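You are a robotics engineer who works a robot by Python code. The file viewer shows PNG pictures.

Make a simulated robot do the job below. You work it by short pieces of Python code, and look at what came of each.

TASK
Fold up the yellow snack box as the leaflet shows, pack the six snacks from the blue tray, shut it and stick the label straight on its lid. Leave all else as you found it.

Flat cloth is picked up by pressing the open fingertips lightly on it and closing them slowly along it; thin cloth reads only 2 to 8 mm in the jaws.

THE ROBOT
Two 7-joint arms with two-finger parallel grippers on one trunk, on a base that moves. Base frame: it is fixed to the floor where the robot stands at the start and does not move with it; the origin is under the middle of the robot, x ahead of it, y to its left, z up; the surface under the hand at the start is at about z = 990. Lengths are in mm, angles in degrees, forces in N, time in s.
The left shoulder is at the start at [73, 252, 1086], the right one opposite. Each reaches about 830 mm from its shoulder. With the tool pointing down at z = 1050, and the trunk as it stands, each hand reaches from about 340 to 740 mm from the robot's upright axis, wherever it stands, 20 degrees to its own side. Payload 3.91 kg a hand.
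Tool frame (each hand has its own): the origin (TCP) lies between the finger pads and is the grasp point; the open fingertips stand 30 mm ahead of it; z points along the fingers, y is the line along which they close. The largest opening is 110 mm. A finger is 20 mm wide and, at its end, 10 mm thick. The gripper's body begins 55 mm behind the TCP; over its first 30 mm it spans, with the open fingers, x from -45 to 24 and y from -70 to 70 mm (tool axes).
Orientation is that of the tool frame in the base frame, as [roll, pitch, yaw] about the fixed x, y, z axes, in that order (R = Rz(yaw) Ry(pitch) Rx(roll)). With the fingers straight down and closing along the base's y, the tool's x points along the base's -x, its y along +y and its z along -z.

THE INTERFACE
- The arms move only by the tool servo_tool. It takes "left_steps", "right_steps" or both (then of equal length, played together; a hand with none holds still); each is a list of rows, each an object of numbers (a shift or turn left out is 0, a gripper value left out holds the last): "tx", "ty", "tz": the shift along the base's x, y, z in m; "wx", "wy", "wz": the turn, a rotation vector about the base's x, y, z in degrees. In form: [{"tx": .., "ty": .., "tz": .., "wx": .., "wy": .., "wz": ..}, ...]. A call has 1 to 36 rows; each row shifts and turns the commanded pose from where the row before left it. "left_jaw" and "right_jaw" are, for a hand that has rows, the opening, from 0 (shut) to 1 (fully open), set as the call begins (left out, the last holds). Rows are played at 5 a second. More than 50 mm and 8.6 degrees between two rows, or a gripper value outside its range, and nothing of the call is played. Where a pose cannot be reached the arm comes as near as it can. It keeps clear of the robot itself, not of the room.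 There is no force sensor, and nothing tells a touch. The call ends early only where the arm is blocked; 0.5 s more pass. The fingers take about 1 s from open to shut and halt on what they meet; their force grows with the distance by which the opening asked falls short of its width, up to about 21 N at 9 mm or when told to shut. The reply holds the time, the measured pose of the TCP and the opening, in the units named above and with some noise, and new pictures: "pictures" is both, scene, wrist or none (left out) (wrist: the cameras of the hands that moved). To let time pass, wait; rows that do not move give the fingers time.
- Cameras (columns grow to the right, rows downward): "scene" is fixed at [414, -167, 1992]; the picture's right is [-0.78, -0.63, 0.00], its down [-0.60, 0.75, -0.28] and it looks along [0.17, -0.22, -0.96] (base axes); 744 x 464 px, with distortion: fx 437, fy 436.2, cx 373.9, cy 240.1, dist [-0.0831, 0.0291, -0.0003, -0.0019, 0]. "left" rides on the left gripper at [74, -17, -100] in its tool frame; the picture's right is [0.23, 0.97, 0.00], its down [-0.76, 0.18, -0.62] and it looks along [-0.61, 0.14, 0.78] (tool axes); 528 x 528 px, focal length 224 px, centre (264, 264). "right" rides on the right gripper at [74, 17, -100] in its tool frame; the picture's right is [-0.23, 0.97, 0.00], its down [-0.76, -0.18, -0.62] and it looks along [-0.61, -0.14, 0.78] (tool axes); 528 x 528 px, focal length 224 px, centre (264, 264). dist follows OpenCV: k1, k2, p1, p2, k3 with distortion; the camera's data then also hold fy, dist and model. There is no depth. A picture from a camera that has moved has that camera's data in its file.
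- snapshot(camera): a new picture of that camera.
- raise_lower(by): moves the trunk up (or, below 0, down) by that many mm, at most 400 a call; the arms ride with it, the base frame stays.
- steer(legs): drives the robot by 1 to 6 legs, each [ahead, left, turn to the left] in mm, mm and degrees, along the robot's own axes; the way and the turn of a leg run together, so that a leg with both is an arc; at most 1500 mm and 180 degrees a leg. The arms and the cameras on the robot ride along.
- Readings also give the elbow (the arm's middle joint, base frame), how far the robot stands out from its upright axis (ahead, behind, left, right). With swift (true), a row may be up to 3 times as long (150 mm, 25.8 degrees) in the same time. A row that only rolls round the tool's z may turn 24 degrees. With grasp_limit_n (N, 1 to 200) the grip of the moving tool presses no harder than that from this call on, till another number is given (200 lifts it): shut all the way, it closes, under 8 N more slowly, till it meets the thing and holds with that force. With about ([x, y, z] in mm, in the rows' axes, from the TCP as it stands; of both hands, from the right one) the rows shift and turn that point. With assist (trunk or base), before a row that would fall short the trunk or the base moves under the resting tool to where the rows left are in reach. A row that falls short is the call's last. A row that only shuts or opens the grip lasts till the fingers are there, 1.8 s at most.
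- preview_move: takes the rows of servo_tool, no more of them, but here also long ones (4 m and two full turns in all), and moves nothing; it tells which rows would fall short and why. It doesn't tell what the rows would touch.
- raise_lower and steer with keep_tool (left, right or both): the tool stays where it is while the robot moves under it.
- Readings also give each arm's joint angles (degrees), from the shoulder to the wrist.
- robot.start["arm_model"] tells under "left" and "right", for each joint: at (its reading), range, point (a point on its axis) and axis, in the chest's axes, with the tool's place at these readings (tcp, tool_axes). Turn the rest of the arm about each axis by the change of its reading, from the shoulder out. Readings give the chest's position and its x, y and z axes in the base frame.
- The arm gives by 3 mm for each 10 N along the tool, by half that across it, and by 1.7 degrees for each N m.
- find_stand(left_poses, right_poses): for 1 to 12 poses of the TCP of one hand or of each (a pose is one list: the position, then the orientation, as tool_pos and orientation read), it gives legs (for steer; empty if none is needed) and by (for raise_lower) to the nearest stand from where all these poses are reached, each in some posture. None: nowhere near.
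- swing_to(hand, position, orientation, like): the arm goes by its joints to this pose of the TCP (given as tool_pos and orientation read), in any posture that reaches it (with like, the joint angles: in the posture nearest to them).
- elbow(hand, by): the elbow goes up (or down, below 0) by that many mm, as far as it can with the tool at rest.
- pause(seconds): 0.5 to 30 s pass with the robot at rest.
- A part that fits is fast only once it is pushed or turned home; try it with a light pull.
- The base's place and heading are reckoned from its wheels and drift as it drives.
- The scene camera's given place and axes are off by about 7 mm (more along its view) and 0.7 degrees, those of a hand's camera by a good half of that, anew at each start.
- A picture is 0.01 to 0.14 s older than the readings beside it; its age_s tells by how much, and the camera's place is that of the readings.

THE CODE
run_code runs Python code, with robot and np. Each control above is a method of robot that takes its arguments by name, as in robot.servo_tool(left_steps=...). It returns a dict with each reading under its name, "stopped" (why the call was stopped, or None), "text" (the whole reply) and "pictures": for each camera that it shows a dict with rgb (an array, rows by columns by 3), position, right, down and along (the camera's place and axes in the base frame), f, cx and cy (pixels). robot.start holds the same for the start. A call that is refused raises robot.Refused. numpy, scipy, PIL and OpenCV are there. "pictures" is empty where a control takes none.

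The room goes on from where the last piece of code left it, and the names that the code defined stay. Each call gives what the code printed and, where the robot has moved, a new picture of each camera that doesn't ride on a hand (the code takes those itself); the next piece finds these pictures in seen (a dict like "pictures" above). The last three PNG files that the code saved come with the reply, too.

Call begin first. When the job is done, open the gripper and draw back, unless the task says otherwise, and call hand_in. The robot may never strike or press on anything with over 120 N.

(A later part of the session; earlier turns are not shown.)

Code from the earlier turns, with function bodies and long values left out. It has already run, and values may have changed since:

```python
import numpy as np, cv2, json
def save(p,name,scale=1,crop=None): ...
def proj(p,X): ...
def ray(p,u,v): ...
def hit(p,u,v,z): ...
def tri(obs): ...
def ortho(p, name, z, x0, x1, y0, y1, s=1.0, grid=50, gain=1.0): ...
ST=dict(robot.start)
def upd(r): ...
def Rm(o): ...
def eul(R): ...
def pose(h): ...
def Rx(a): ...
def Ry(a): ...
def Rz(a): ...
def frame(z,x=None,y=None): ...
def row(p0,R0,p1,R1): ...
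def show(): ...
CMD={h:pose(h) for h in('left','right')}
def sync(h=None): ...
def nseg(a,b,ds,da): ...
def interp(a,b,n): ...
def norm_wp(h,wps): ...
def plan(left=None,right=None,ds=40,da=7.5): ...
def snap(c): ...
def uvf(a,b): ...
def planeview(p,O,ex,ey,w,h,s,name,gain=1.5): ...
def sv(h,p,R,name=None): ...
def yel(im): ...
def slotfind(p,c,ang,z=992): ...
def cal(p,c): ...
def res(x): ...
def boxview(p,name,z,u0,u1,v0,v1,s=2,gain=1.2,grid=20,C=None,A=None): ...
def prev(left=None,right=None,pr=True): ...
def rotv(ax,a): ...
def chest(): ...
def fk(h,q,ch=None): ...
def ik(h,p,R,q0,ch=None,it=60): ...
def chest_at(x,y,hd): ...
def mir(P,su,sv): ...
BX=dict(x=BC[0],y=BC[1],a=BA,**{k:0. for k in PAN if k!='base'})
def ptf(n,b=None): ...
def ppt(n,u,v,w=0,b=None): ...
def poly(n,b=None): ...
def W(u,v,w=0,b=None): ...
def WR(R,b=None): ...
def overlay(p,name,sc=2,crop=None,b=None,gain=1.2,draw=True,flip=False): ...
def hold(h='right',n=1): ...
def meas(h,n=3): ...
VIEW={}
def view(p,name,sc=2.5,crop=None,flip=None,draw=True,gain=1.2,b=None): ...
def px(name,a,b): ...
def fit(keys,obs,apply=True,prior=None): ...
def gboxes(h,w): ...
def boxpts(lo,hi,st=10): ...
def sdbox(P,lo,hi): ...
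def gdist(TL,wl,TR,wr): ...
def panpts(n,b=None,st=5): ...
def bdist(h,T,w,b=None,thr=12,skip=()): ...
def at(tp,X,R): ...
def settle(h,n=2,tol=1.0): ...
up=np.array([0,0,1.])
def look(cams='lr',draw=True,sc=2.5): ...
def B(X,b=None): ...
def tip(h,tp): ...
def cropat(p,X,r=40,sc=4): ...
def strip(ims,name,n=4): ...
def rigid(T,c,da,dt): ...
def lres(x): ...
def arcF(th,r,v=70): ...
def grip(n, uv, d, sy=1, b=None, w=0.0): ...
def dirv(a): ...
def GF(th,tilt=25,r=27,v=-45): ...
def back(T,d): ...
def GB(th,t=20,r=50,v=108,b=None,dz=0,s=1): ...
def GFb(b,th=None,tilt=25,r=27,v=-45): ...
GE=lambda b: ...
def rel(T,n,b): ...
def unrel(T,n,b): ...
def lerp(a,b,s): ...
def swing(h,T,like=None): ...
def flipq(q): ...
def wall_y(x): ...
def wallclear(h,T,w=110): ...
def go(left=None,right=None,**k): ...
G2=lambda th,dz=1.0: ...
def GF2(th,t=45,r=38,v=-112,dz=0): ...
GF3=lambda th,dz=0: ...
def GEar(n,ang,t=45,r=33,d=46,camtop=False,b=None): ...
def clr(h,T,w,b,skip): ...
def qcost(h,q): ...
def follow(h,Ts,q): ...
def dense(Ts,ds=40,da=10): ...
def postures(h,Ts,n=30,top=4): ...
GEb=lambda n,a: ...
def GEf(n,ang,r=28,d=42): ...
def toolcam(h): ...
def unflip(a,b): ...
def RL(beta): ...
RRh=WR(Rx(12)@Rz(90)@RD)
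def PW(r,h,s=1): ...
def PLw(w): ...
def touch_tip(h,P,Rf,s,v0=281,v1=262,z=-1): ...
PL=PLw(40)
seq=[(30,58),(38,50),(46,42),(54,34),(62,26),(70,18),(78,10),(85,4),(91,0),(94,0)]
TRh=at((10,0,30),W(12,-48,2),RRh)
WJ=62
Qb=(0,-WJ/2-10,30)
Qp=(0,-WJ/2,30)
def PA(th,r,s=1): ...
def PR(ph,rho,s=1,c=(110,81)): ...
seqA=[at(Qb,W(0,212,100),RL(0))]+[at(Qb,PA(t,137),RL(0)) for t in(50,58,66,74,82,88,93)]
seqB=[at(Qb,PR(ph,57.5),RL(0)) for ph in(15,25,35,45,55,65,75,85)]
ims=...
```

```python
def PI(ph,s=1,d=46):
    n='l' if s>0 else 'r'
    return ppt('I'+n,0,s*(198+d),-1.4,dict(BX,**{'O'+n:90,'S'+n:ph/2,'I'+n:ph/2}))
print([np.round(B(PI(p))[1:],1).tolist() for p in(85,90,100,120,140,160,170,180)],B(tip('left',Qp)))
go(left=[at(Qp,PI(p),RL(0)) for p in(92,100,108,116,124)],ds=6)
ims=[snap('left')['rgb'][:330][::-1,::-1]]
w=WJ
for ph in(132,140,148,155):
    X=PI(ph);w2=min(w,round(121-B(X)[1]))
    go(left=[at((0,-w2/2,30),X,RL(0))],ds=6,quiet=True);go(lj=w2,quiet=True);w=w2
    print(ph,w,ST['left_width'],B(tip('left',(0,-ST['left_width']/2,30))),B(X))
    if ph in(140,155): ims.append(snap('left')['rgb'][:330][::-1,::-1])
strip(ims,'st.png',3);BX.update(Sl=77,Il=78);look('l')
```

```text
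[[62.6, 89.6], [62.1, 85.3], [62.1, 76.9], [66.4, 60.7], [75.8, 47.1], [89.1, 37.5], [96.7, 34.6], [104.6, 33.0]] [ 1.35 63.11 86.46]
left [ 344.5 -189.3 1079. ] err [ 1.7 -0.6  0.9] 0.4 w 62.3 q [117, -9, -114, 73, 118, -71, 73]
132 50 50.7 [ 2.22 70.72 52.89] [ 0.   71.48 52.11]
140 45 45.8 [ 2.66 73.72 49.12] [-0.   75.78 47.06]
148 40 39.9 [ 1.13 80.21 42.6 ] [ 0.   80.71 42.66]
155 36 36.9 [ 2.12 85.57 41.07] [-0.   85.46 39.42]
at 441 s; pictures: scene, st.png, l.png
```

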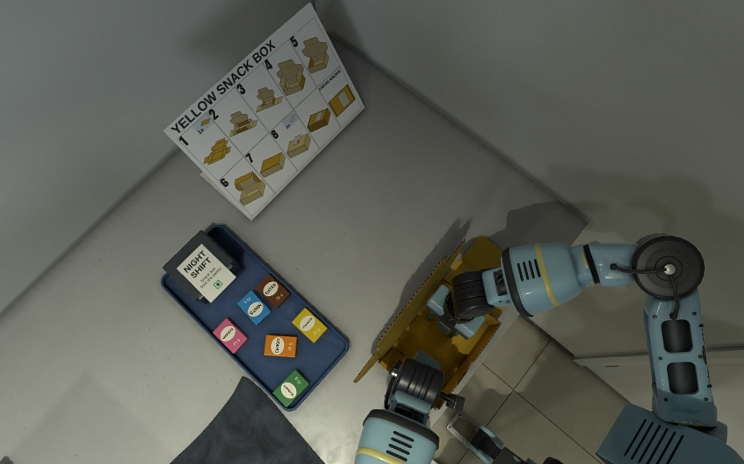

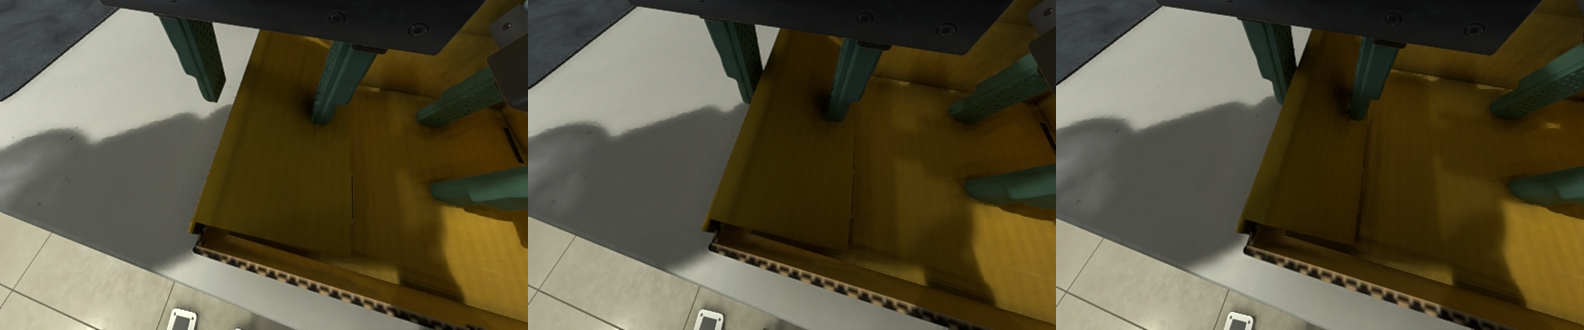

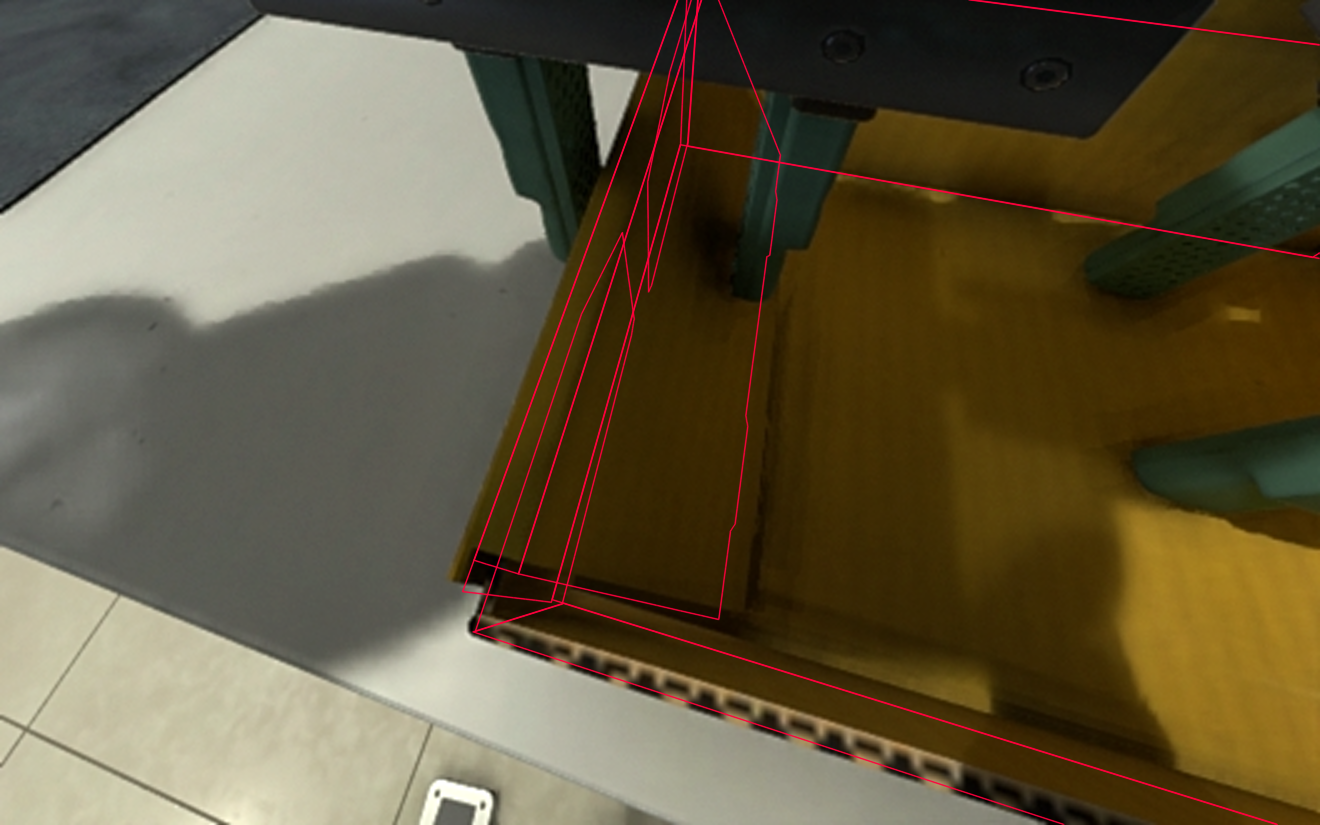

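```python
w=44
go(left=[at((0,-w/2,30),PI(152,d=55),RL(0))],lj=w,ds=5,quiet=True)
go(left=[at((0,-w/2,30),PI(154,d=64),RL(0))],ds=5,quiet=True)
ims=[]
for ph,vo in((160,119),(165,118),(170,117),(175,116),(179,115)):
    X=PI(ph,d=64);w2=min(w,round(vo-B(X)[1]))
    if ph>=170: X=X+up*1.0
    go(left=[at((0,-w2/2,30),X,RL(0))],ds=6,quiet=True);go(lj=w2,quiet=True);w=w2
    print(ph,w,ST['left_width'],B(tip('left',(0,-ST['left_width']/2,30))),B(X))
    ims.append(np.clip(snap('left')['rgb'][:330][::-1,::-1]*1.6,0,255).astype(np.uint8))
go(lj=0);hold('left',2);print(ST['left_width'])
ims.append(np.clip(snap('left')['rgb'][:330][::-1,::-1]*1.6,0,255).astype(np.uint8))
strip(ims,'st.png',3);BX.update(Sl=90,Il=90)
view(cal(snap('left'),'left'),'l',draw=False,gain=2)
```

```text
160 36 36.5 [ 1.14 84.17 21.7 ] [ 0.   82.9  20.55]
165 30 31.4 [ 2.3  87.62 19.93] [ 0.   88.14 18.46]
170 23 26.3 [ 2.44 90.36 20.46] [ 0.   93.53 17.83]
175 17 24.0 [ 2.9  92.95 21.56] [-0.   99.03 16.67]
179 12 21.2 [ 2.61 95.65 21.23] [  0.   103.48  16.1 ]
left [ 345.4 -180.7 1041.4] err [ 2.5 -2.6  4.9] 1.2 w 21.2 q [114, -8, -117, 76, 115, -66, 74]
21.2
at 449 s; pictures: scene, st.png, l.png
```

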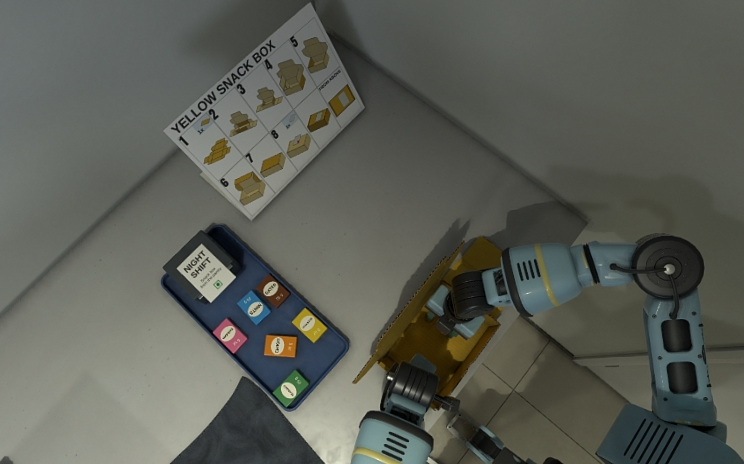

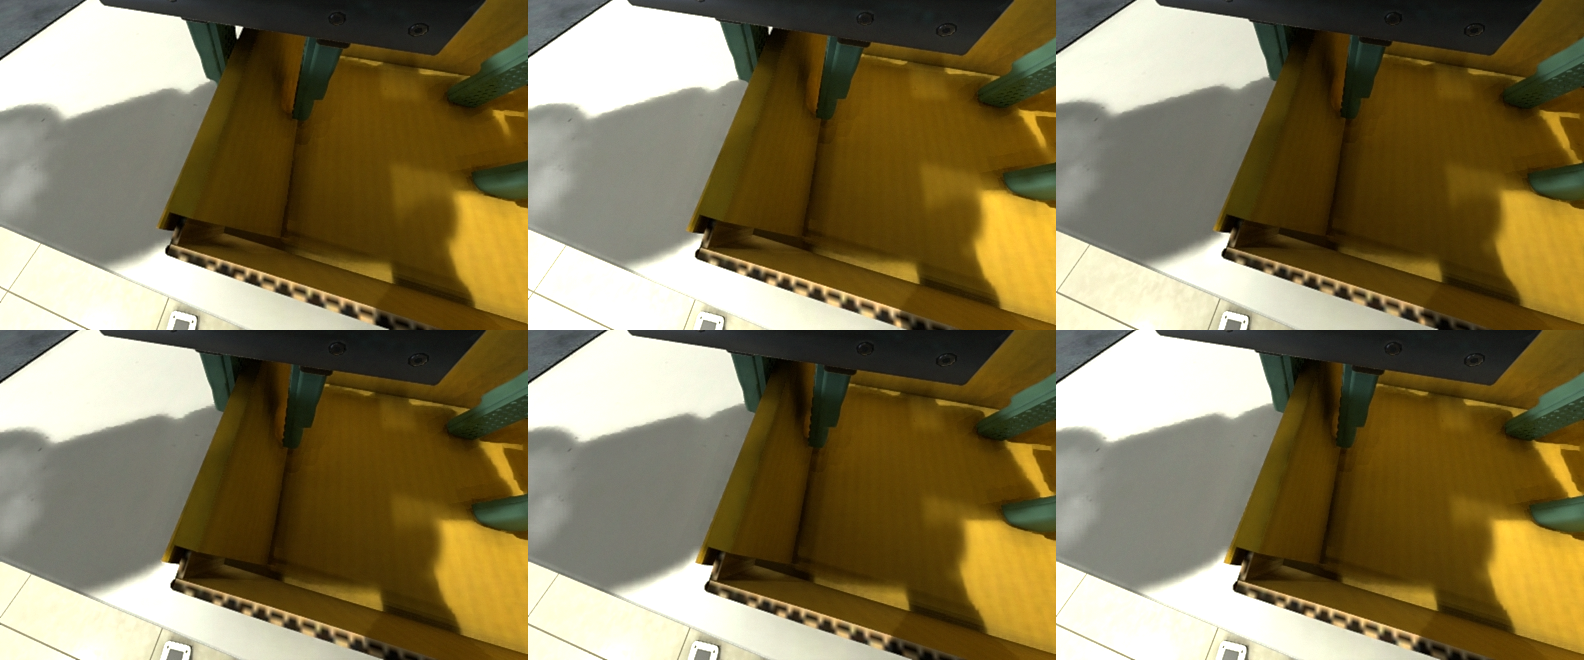

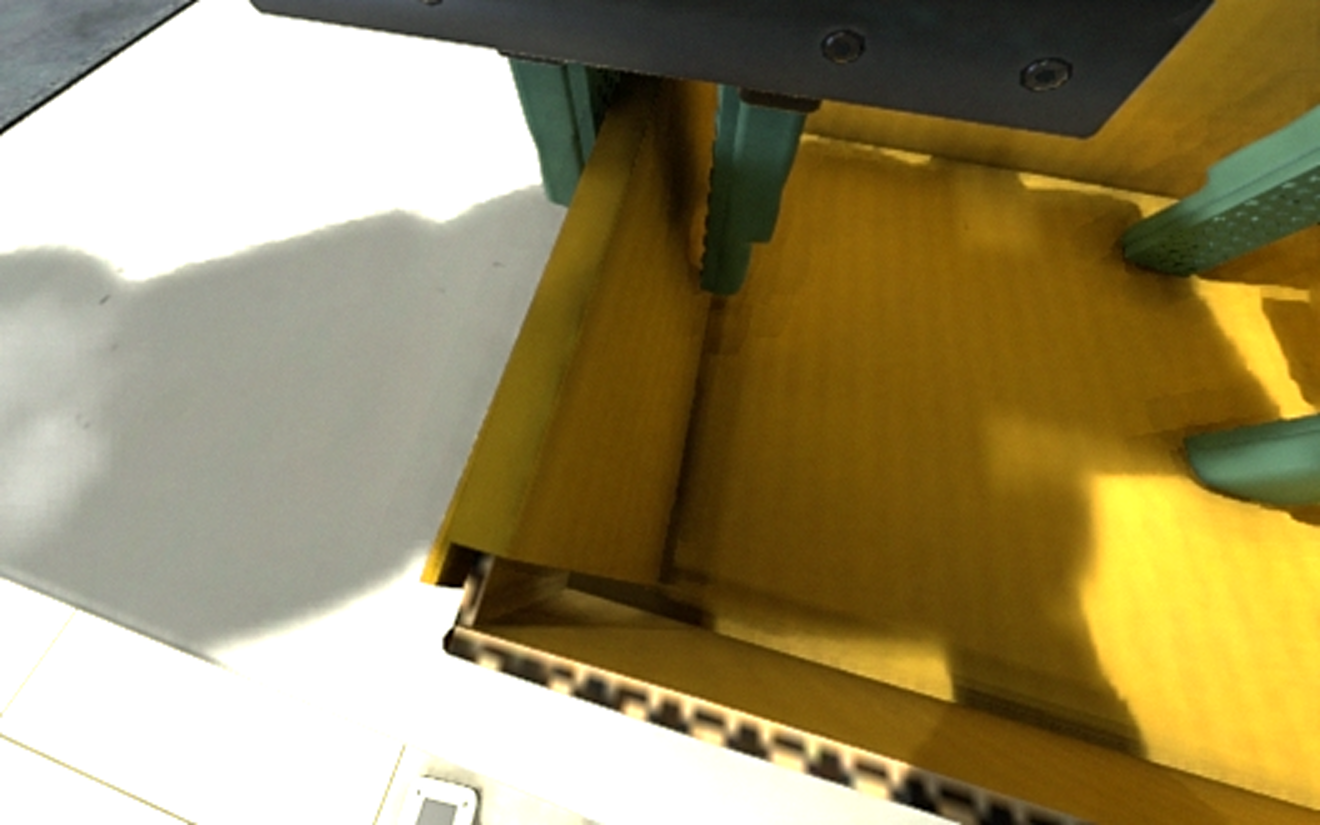

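```python
import inspect
print(BX)
show()
look('lrs')
```

```text
{'x': 342.04973894067535, 'y': -287.55124108643025, 'a': -0.43903440766330437, 'F': 87.02472922270796, 'B': 87.0794582129002, 'lid': 0.8241845104830591, 'T': np.float64(0.0), 'eFl': 89.40565449427845, 'eBl': 91.11261376245805, 'Dl': np.float64(0.0), 'Ol': 90, 'Sl': 90, 'Il': 90, 'eFr': 88, 'eBr': 88, 'Dr': np.float64(0.0), 'Or': np.float64(0.0), 'Sr': np.float64(0.0), 'Ir': np.float64(0.0), 'dz': 0, 'pitch': np.float64(0.0), 'roll': np.float64(0.0)}
left [345.4, -180.6, 1041.4] [-178.8, 0.1, 179.7] w 21.2 q [114.0, -8.1, -117.2, 75.9, 115.4, -65.7, 74.5] elb [244.7, 96.4, 1339.7]
right [356.2, -331.2, 1024.9] [180.0, 12.4, -91.1] w 50.2 q [-54.7, 134.8, 43.0, 106.1, 113.4, -51.3, -45.6] elb [156.2, -558.3, 1356.4]
base [-75.4, -81.9, -0.3] out [489.0, 280.0, 314.0, 555.0] chest [-92.5, -82.3, 1261.6] trunk [-513.0, 2.0] clock 449.2
at 449 s; pictures: l.png, r.png, s.png
```

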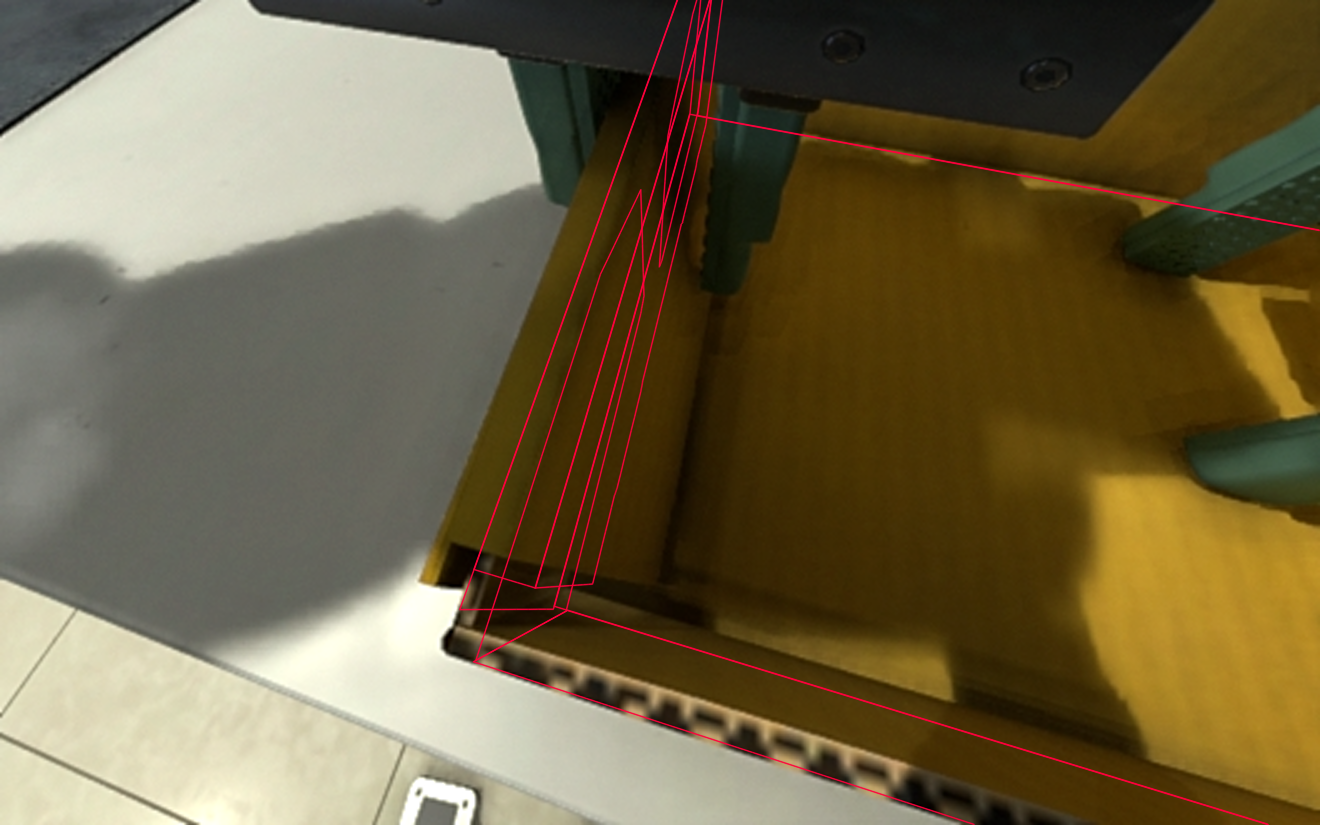

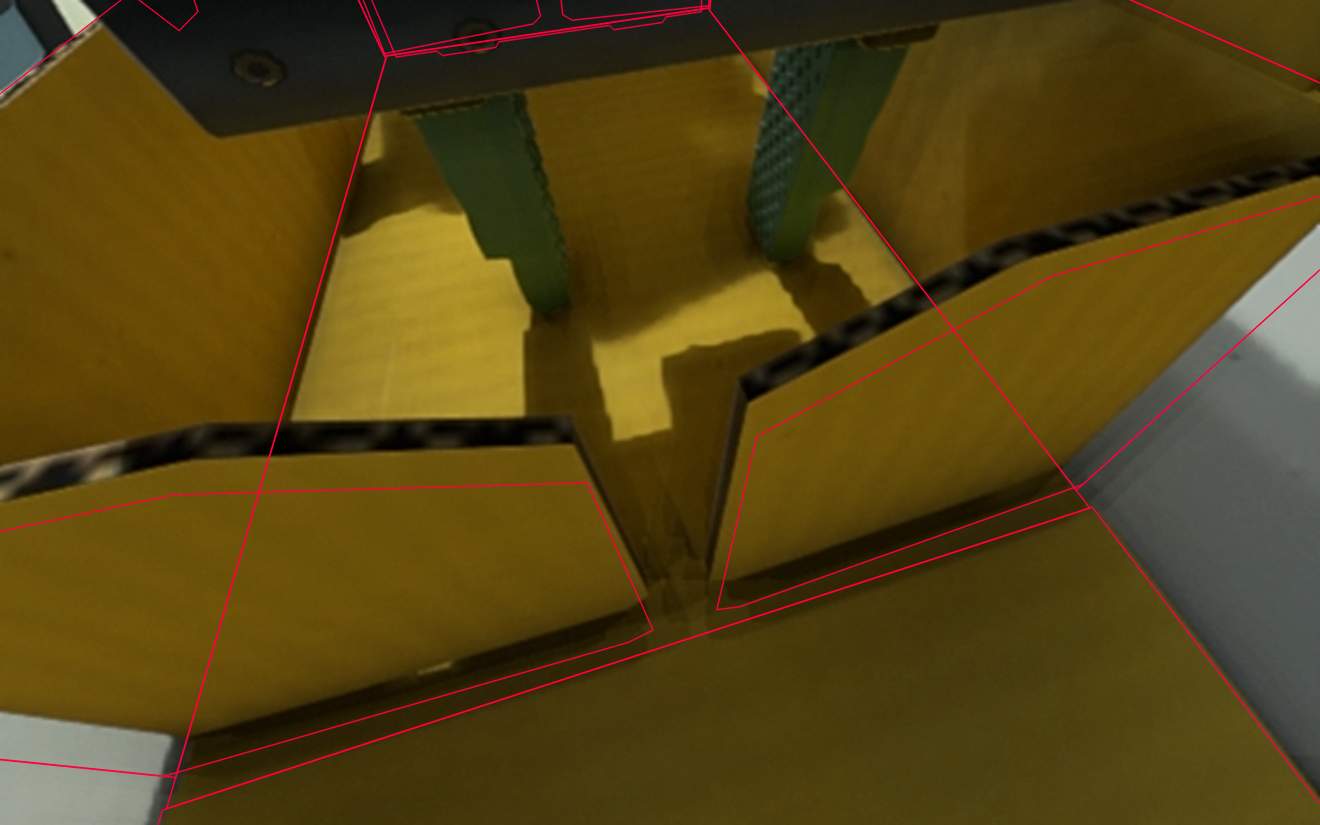

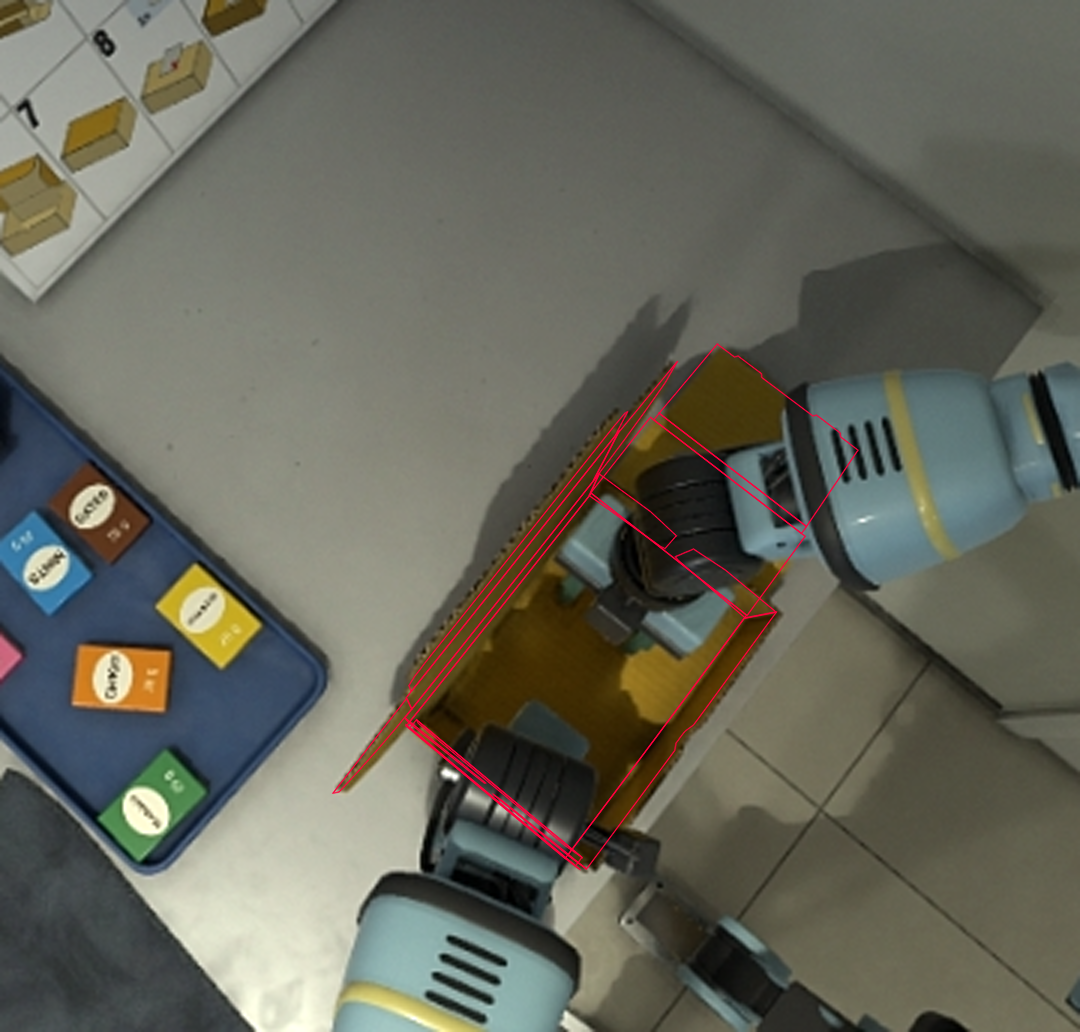

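```python
print(CMD['left'][0],pose('left')[0])
sync('left')
go(left=(CMD['left'][0]+[0,0,0.5],CMD['left'][1]))
Po=(0,ST['left_width']/2,28);X=tip('left',Po);print(B(X))
for be in(3,6):
    go(left=at(Po,X,RL(be)),da=1.5)
    hold('left',2);print(be,ST['left_width'])
look('l',draw=False)
```

```text
[ 342.89 -178.07 1036.5 ] [ 345.4 -180.6 1041.4]
left [ 345.4 -180.6 1041.5] err [ 0.   0.  -0.4] 0.0 w 21.0 q [114, -8, -117, 76, 115, -66, 74]
[  2.56 116.89  22.89]
left [ 345.  -178.2 1041.1] err [-0.4  1.5 -0.7] 0.7 w 16.6 q [114, -7, -117, 77, 115, -65, 74]
3 16.6
left [ 345.3 -175.8 1040.8] err [-0.1  2.4 -1.4] 1.4 w 13.5 q [114, -5, -116, 79, 114, -63, 75]
6 13.4
at 453 s; pictures: scene, l.png
```

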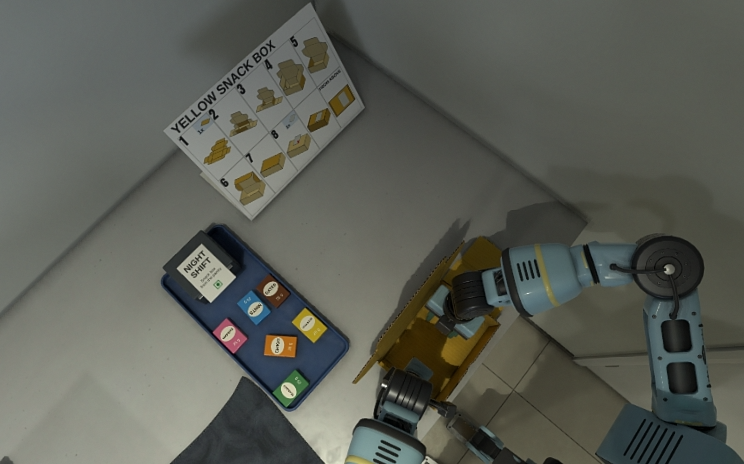

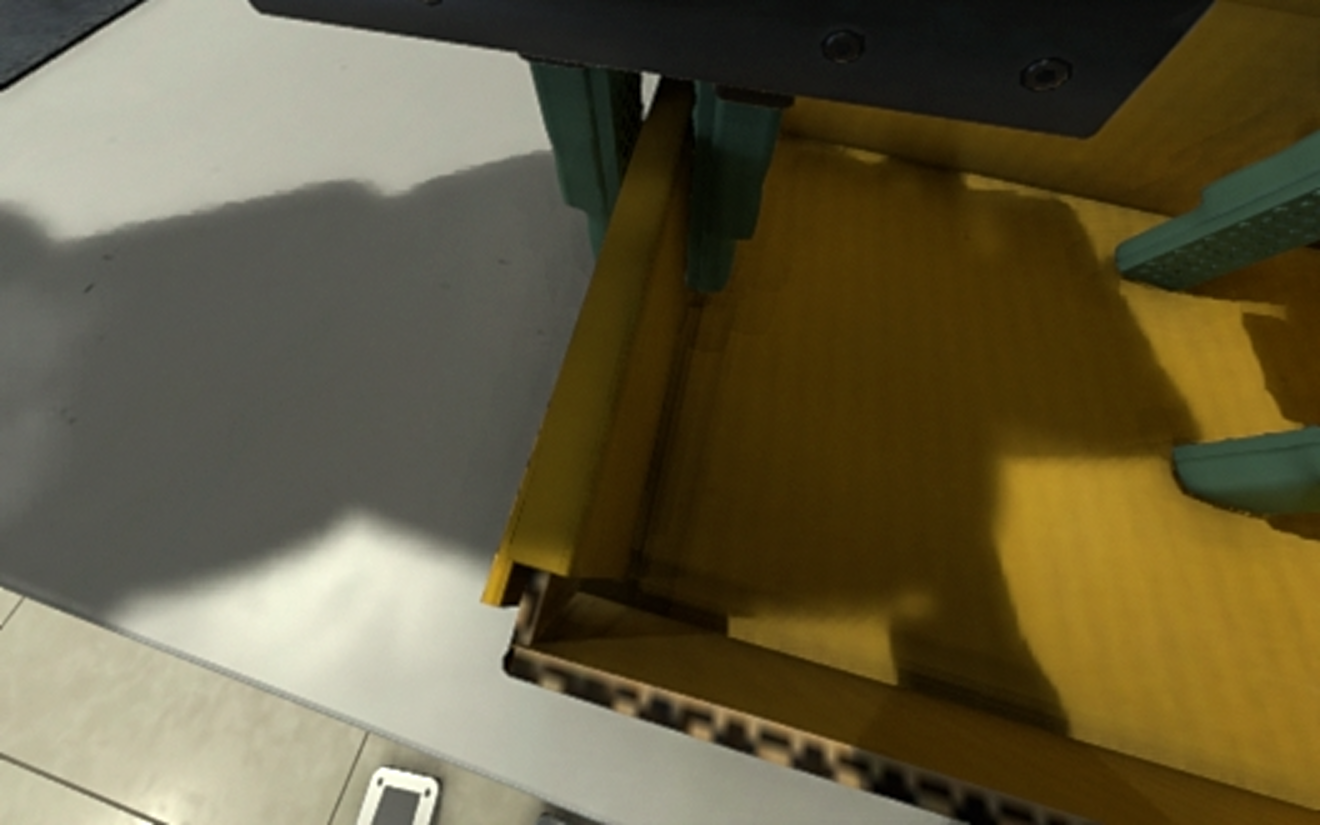

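```python
sync('left')
Po=(0,ST['left_width']/2,28);X=tip('left',Po);print(B(X))
for be in(3,1.5,0):
    go(left=at(Po,X,RL(be)),da=1.5)
    hold('left',2);print(be,ST['left_width'])
look('l',draw=False)
p=VIEW['l'][0];view(p,'l2',sc=5,crop=(200,60,400,260),draw=False,gain=2.5)
```

```text
[  2.43 116.21  21.95]
left [ 345.3 -176.1 1040.8] err [-0.   0.5  0.1] 0.8 w 13.2 q [114, -6, -116, 78, 114, -64, 74]
3 13.1
left [ 344.7 -176.  1040.1] err [-0.6  1.3 -0.4] 0.5 w 12.6 q [114, -7, -117, 77, 115, -65, 74]
1.5 12.5
left [ 344.8 -176.5 1040. ] err [-0.5  1.6 -0.4] 0.6 w 12.4 q [114, -8, -117, 76, 115, -67, 74]
0 11.8
at 456 s; pictures: scene, l.png, l2.png
```

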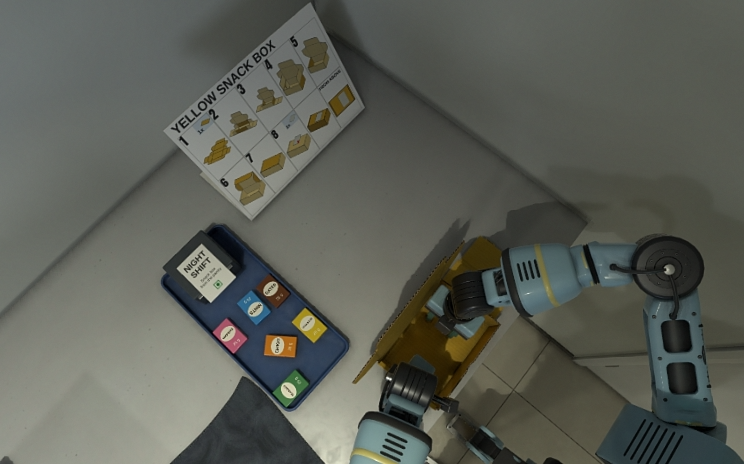

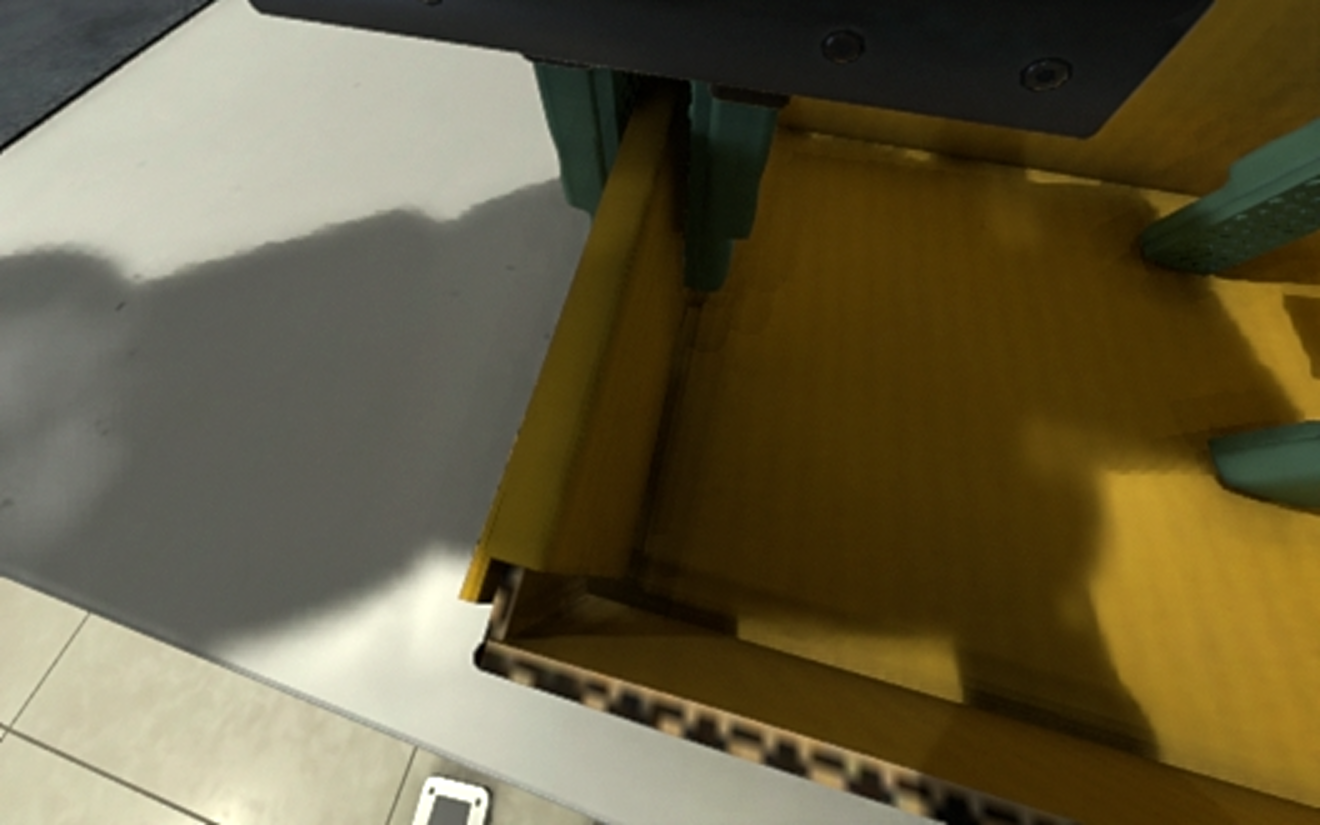

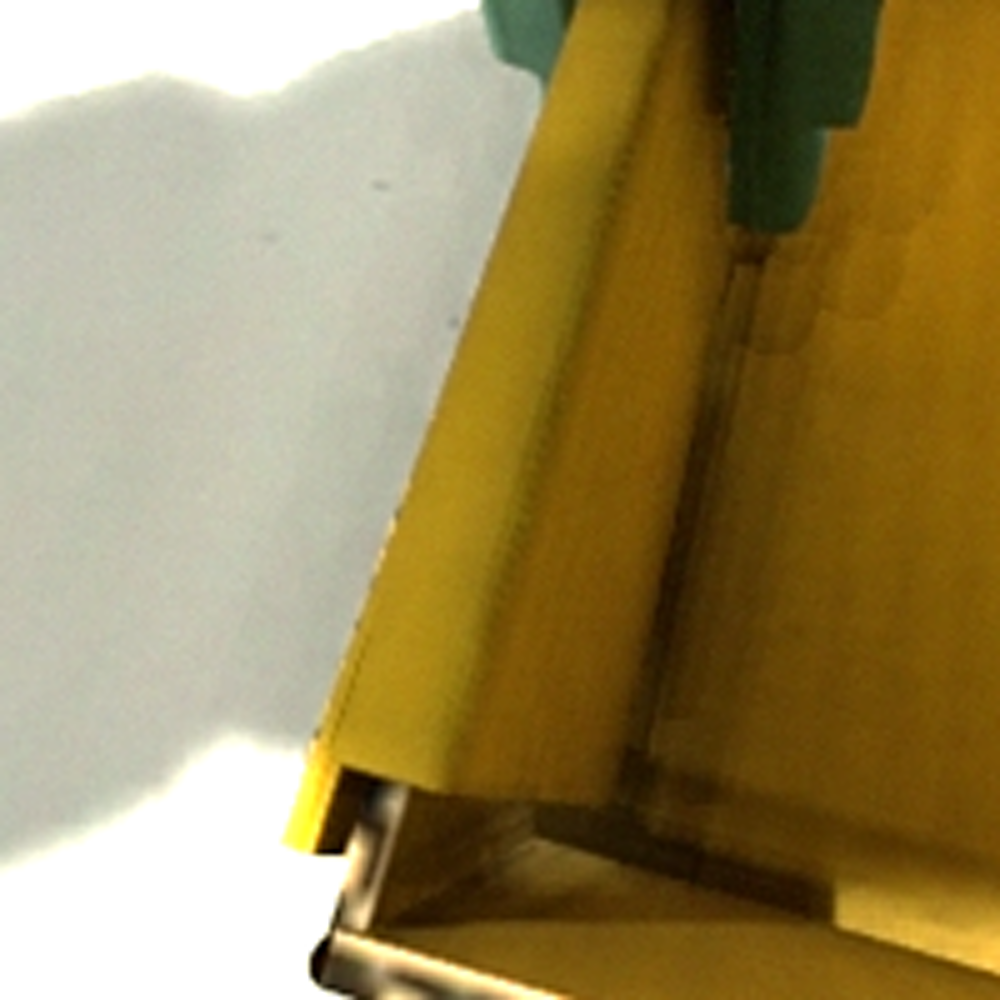

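```python
sync('left')
Po=(0,ST['left_width']/2,28);X=tip('left',Po);print(B(X))
for be in(2,4,2,0,-2,0,2,0):
    go(left=at(Po,X,RL(be)),da=2,quiet=True)
    hold('left',1);print(be,ST['left_width'],pose('left')[0]-CMD['left'][0])
look('l',draw=False)
p=VIEW['l'][0];view(p,'l2',sc=5,crop=(200,60,400,260),draw=False,gain=2.5)
```

```text
[  1.84 116.88  21.54]
2 10.0 [ 0.55 -0.09  0.67]
4 10.5 [ 0.54 -0.87  0.42]
2 10.0 [0.55 0.01 0.47]
0 9.9 [0.26 0.59 0.66]
-2 10.5 [0.36 1.37 0.78]
0 8.9 [0.36 0.99 0.26]
2 8.9 [0.55 0.61 0.17]
0 8.9 [0.56 1.29 0.26]
at 462 s; pictures: scene, l.png, l2.png
```

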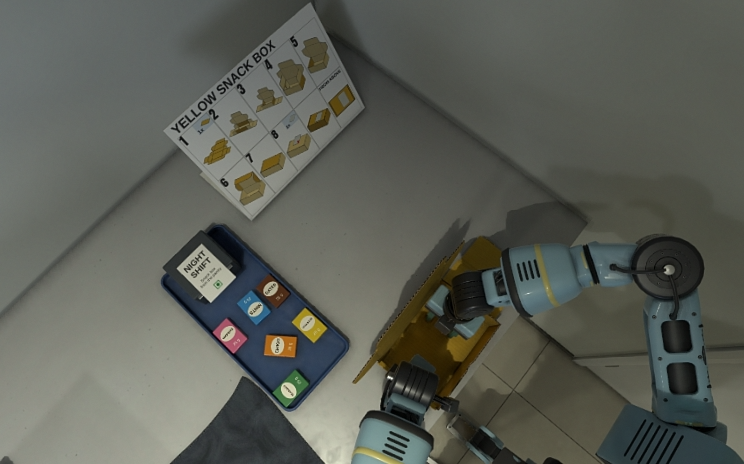

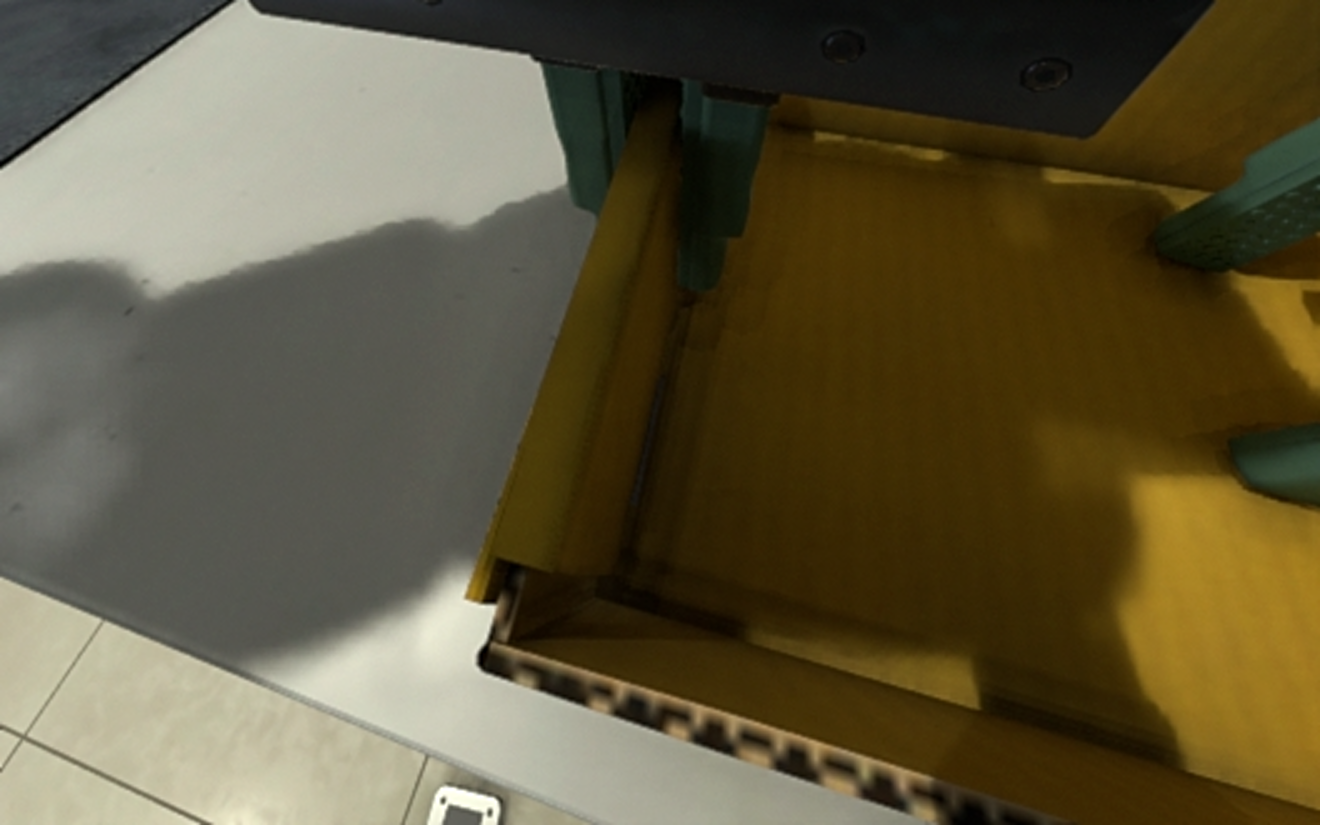

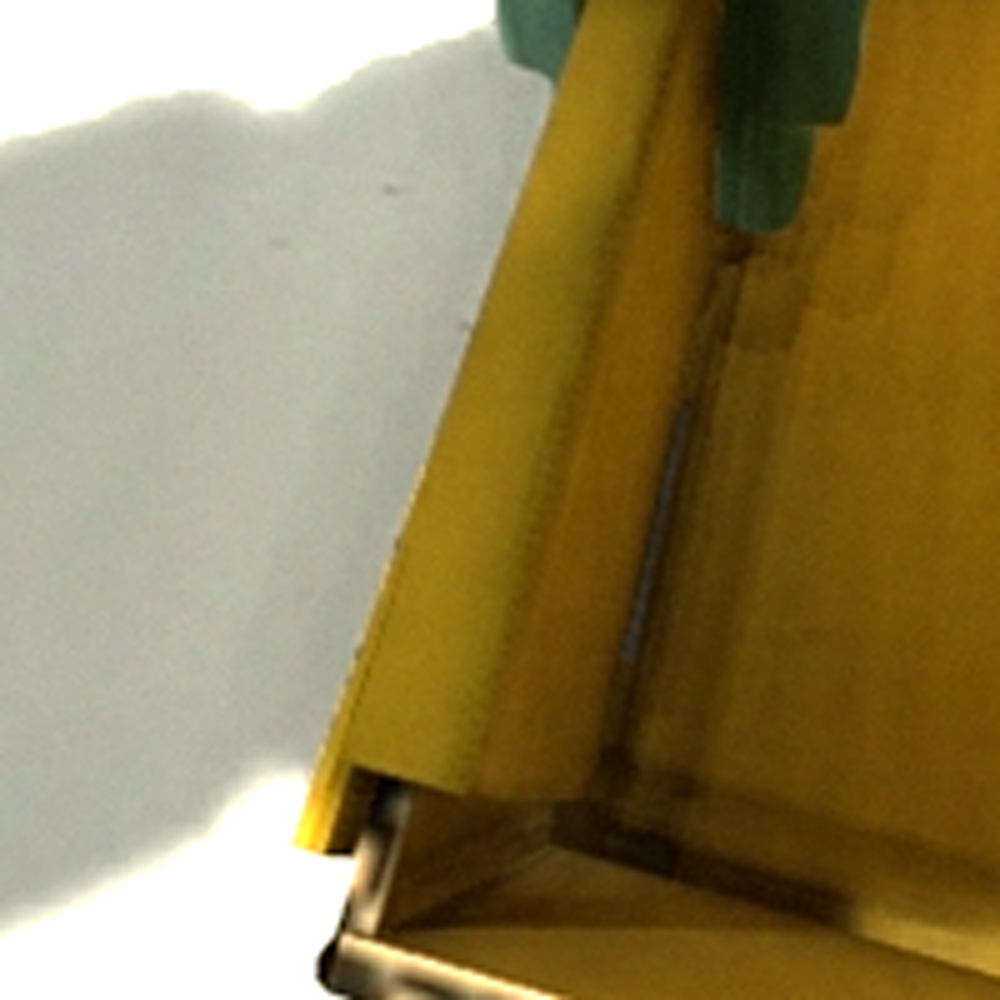

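```python
sync('left')
Po=(0,ST['left_width']/2,28);X=tip('left',Po);print(B(X))
for be,dz in((-1.5,-3),(-3,-6),(0,-7),(0,-1)):
    go(left=at(Po,X+[0,0,dz],RL(be)),da=2,ds=2,quiet=True)
    hold('left',1);print(be,ST['left_width'],pose('left')[0]-CMD['left'][0])
p=cal(snap('left'),'left');view(p,'l1',sc=5,crop=(200,60,400,260),draw=False,gain=2.5)
go(lj=15);hold('left',3)
p=cal(snap('left'),'left');view(p,'l2',sc=5,crop=(200,60,400,260),draw=False,gain=2.5)
go(lj=20);hold('left',3)
p=cal(snap('left'),'left');view(p,'l3',sc=5,crop=(200,60,400,260),draw=False,gain=2.5)
```

```text
[  2.44 116.82  21.82]
-1.5 8.9 [-0.05  0.63  3.01]
-3 9.6 [0.06 1.26 6.06]
0 9.1 [-0.75 -0.4   4.98]
0 9.1 [-0.75 -0.5  -1.02]
left [ 344.  -176.2 1036. ] err [-1.4 -1.  -3.2] 0.3 w 15.1 q [113, -8, -117, 75, 115, -67, 74]
left [ 344.7 -179.5 1035.2] err [-0.7 -4.3 -4. ] 0.2 w 20.0 q [113, -9, -117, 75, 115, -67, 74]
at 470 s; pictures: scene, l1.png, l2.png, l3.png
```

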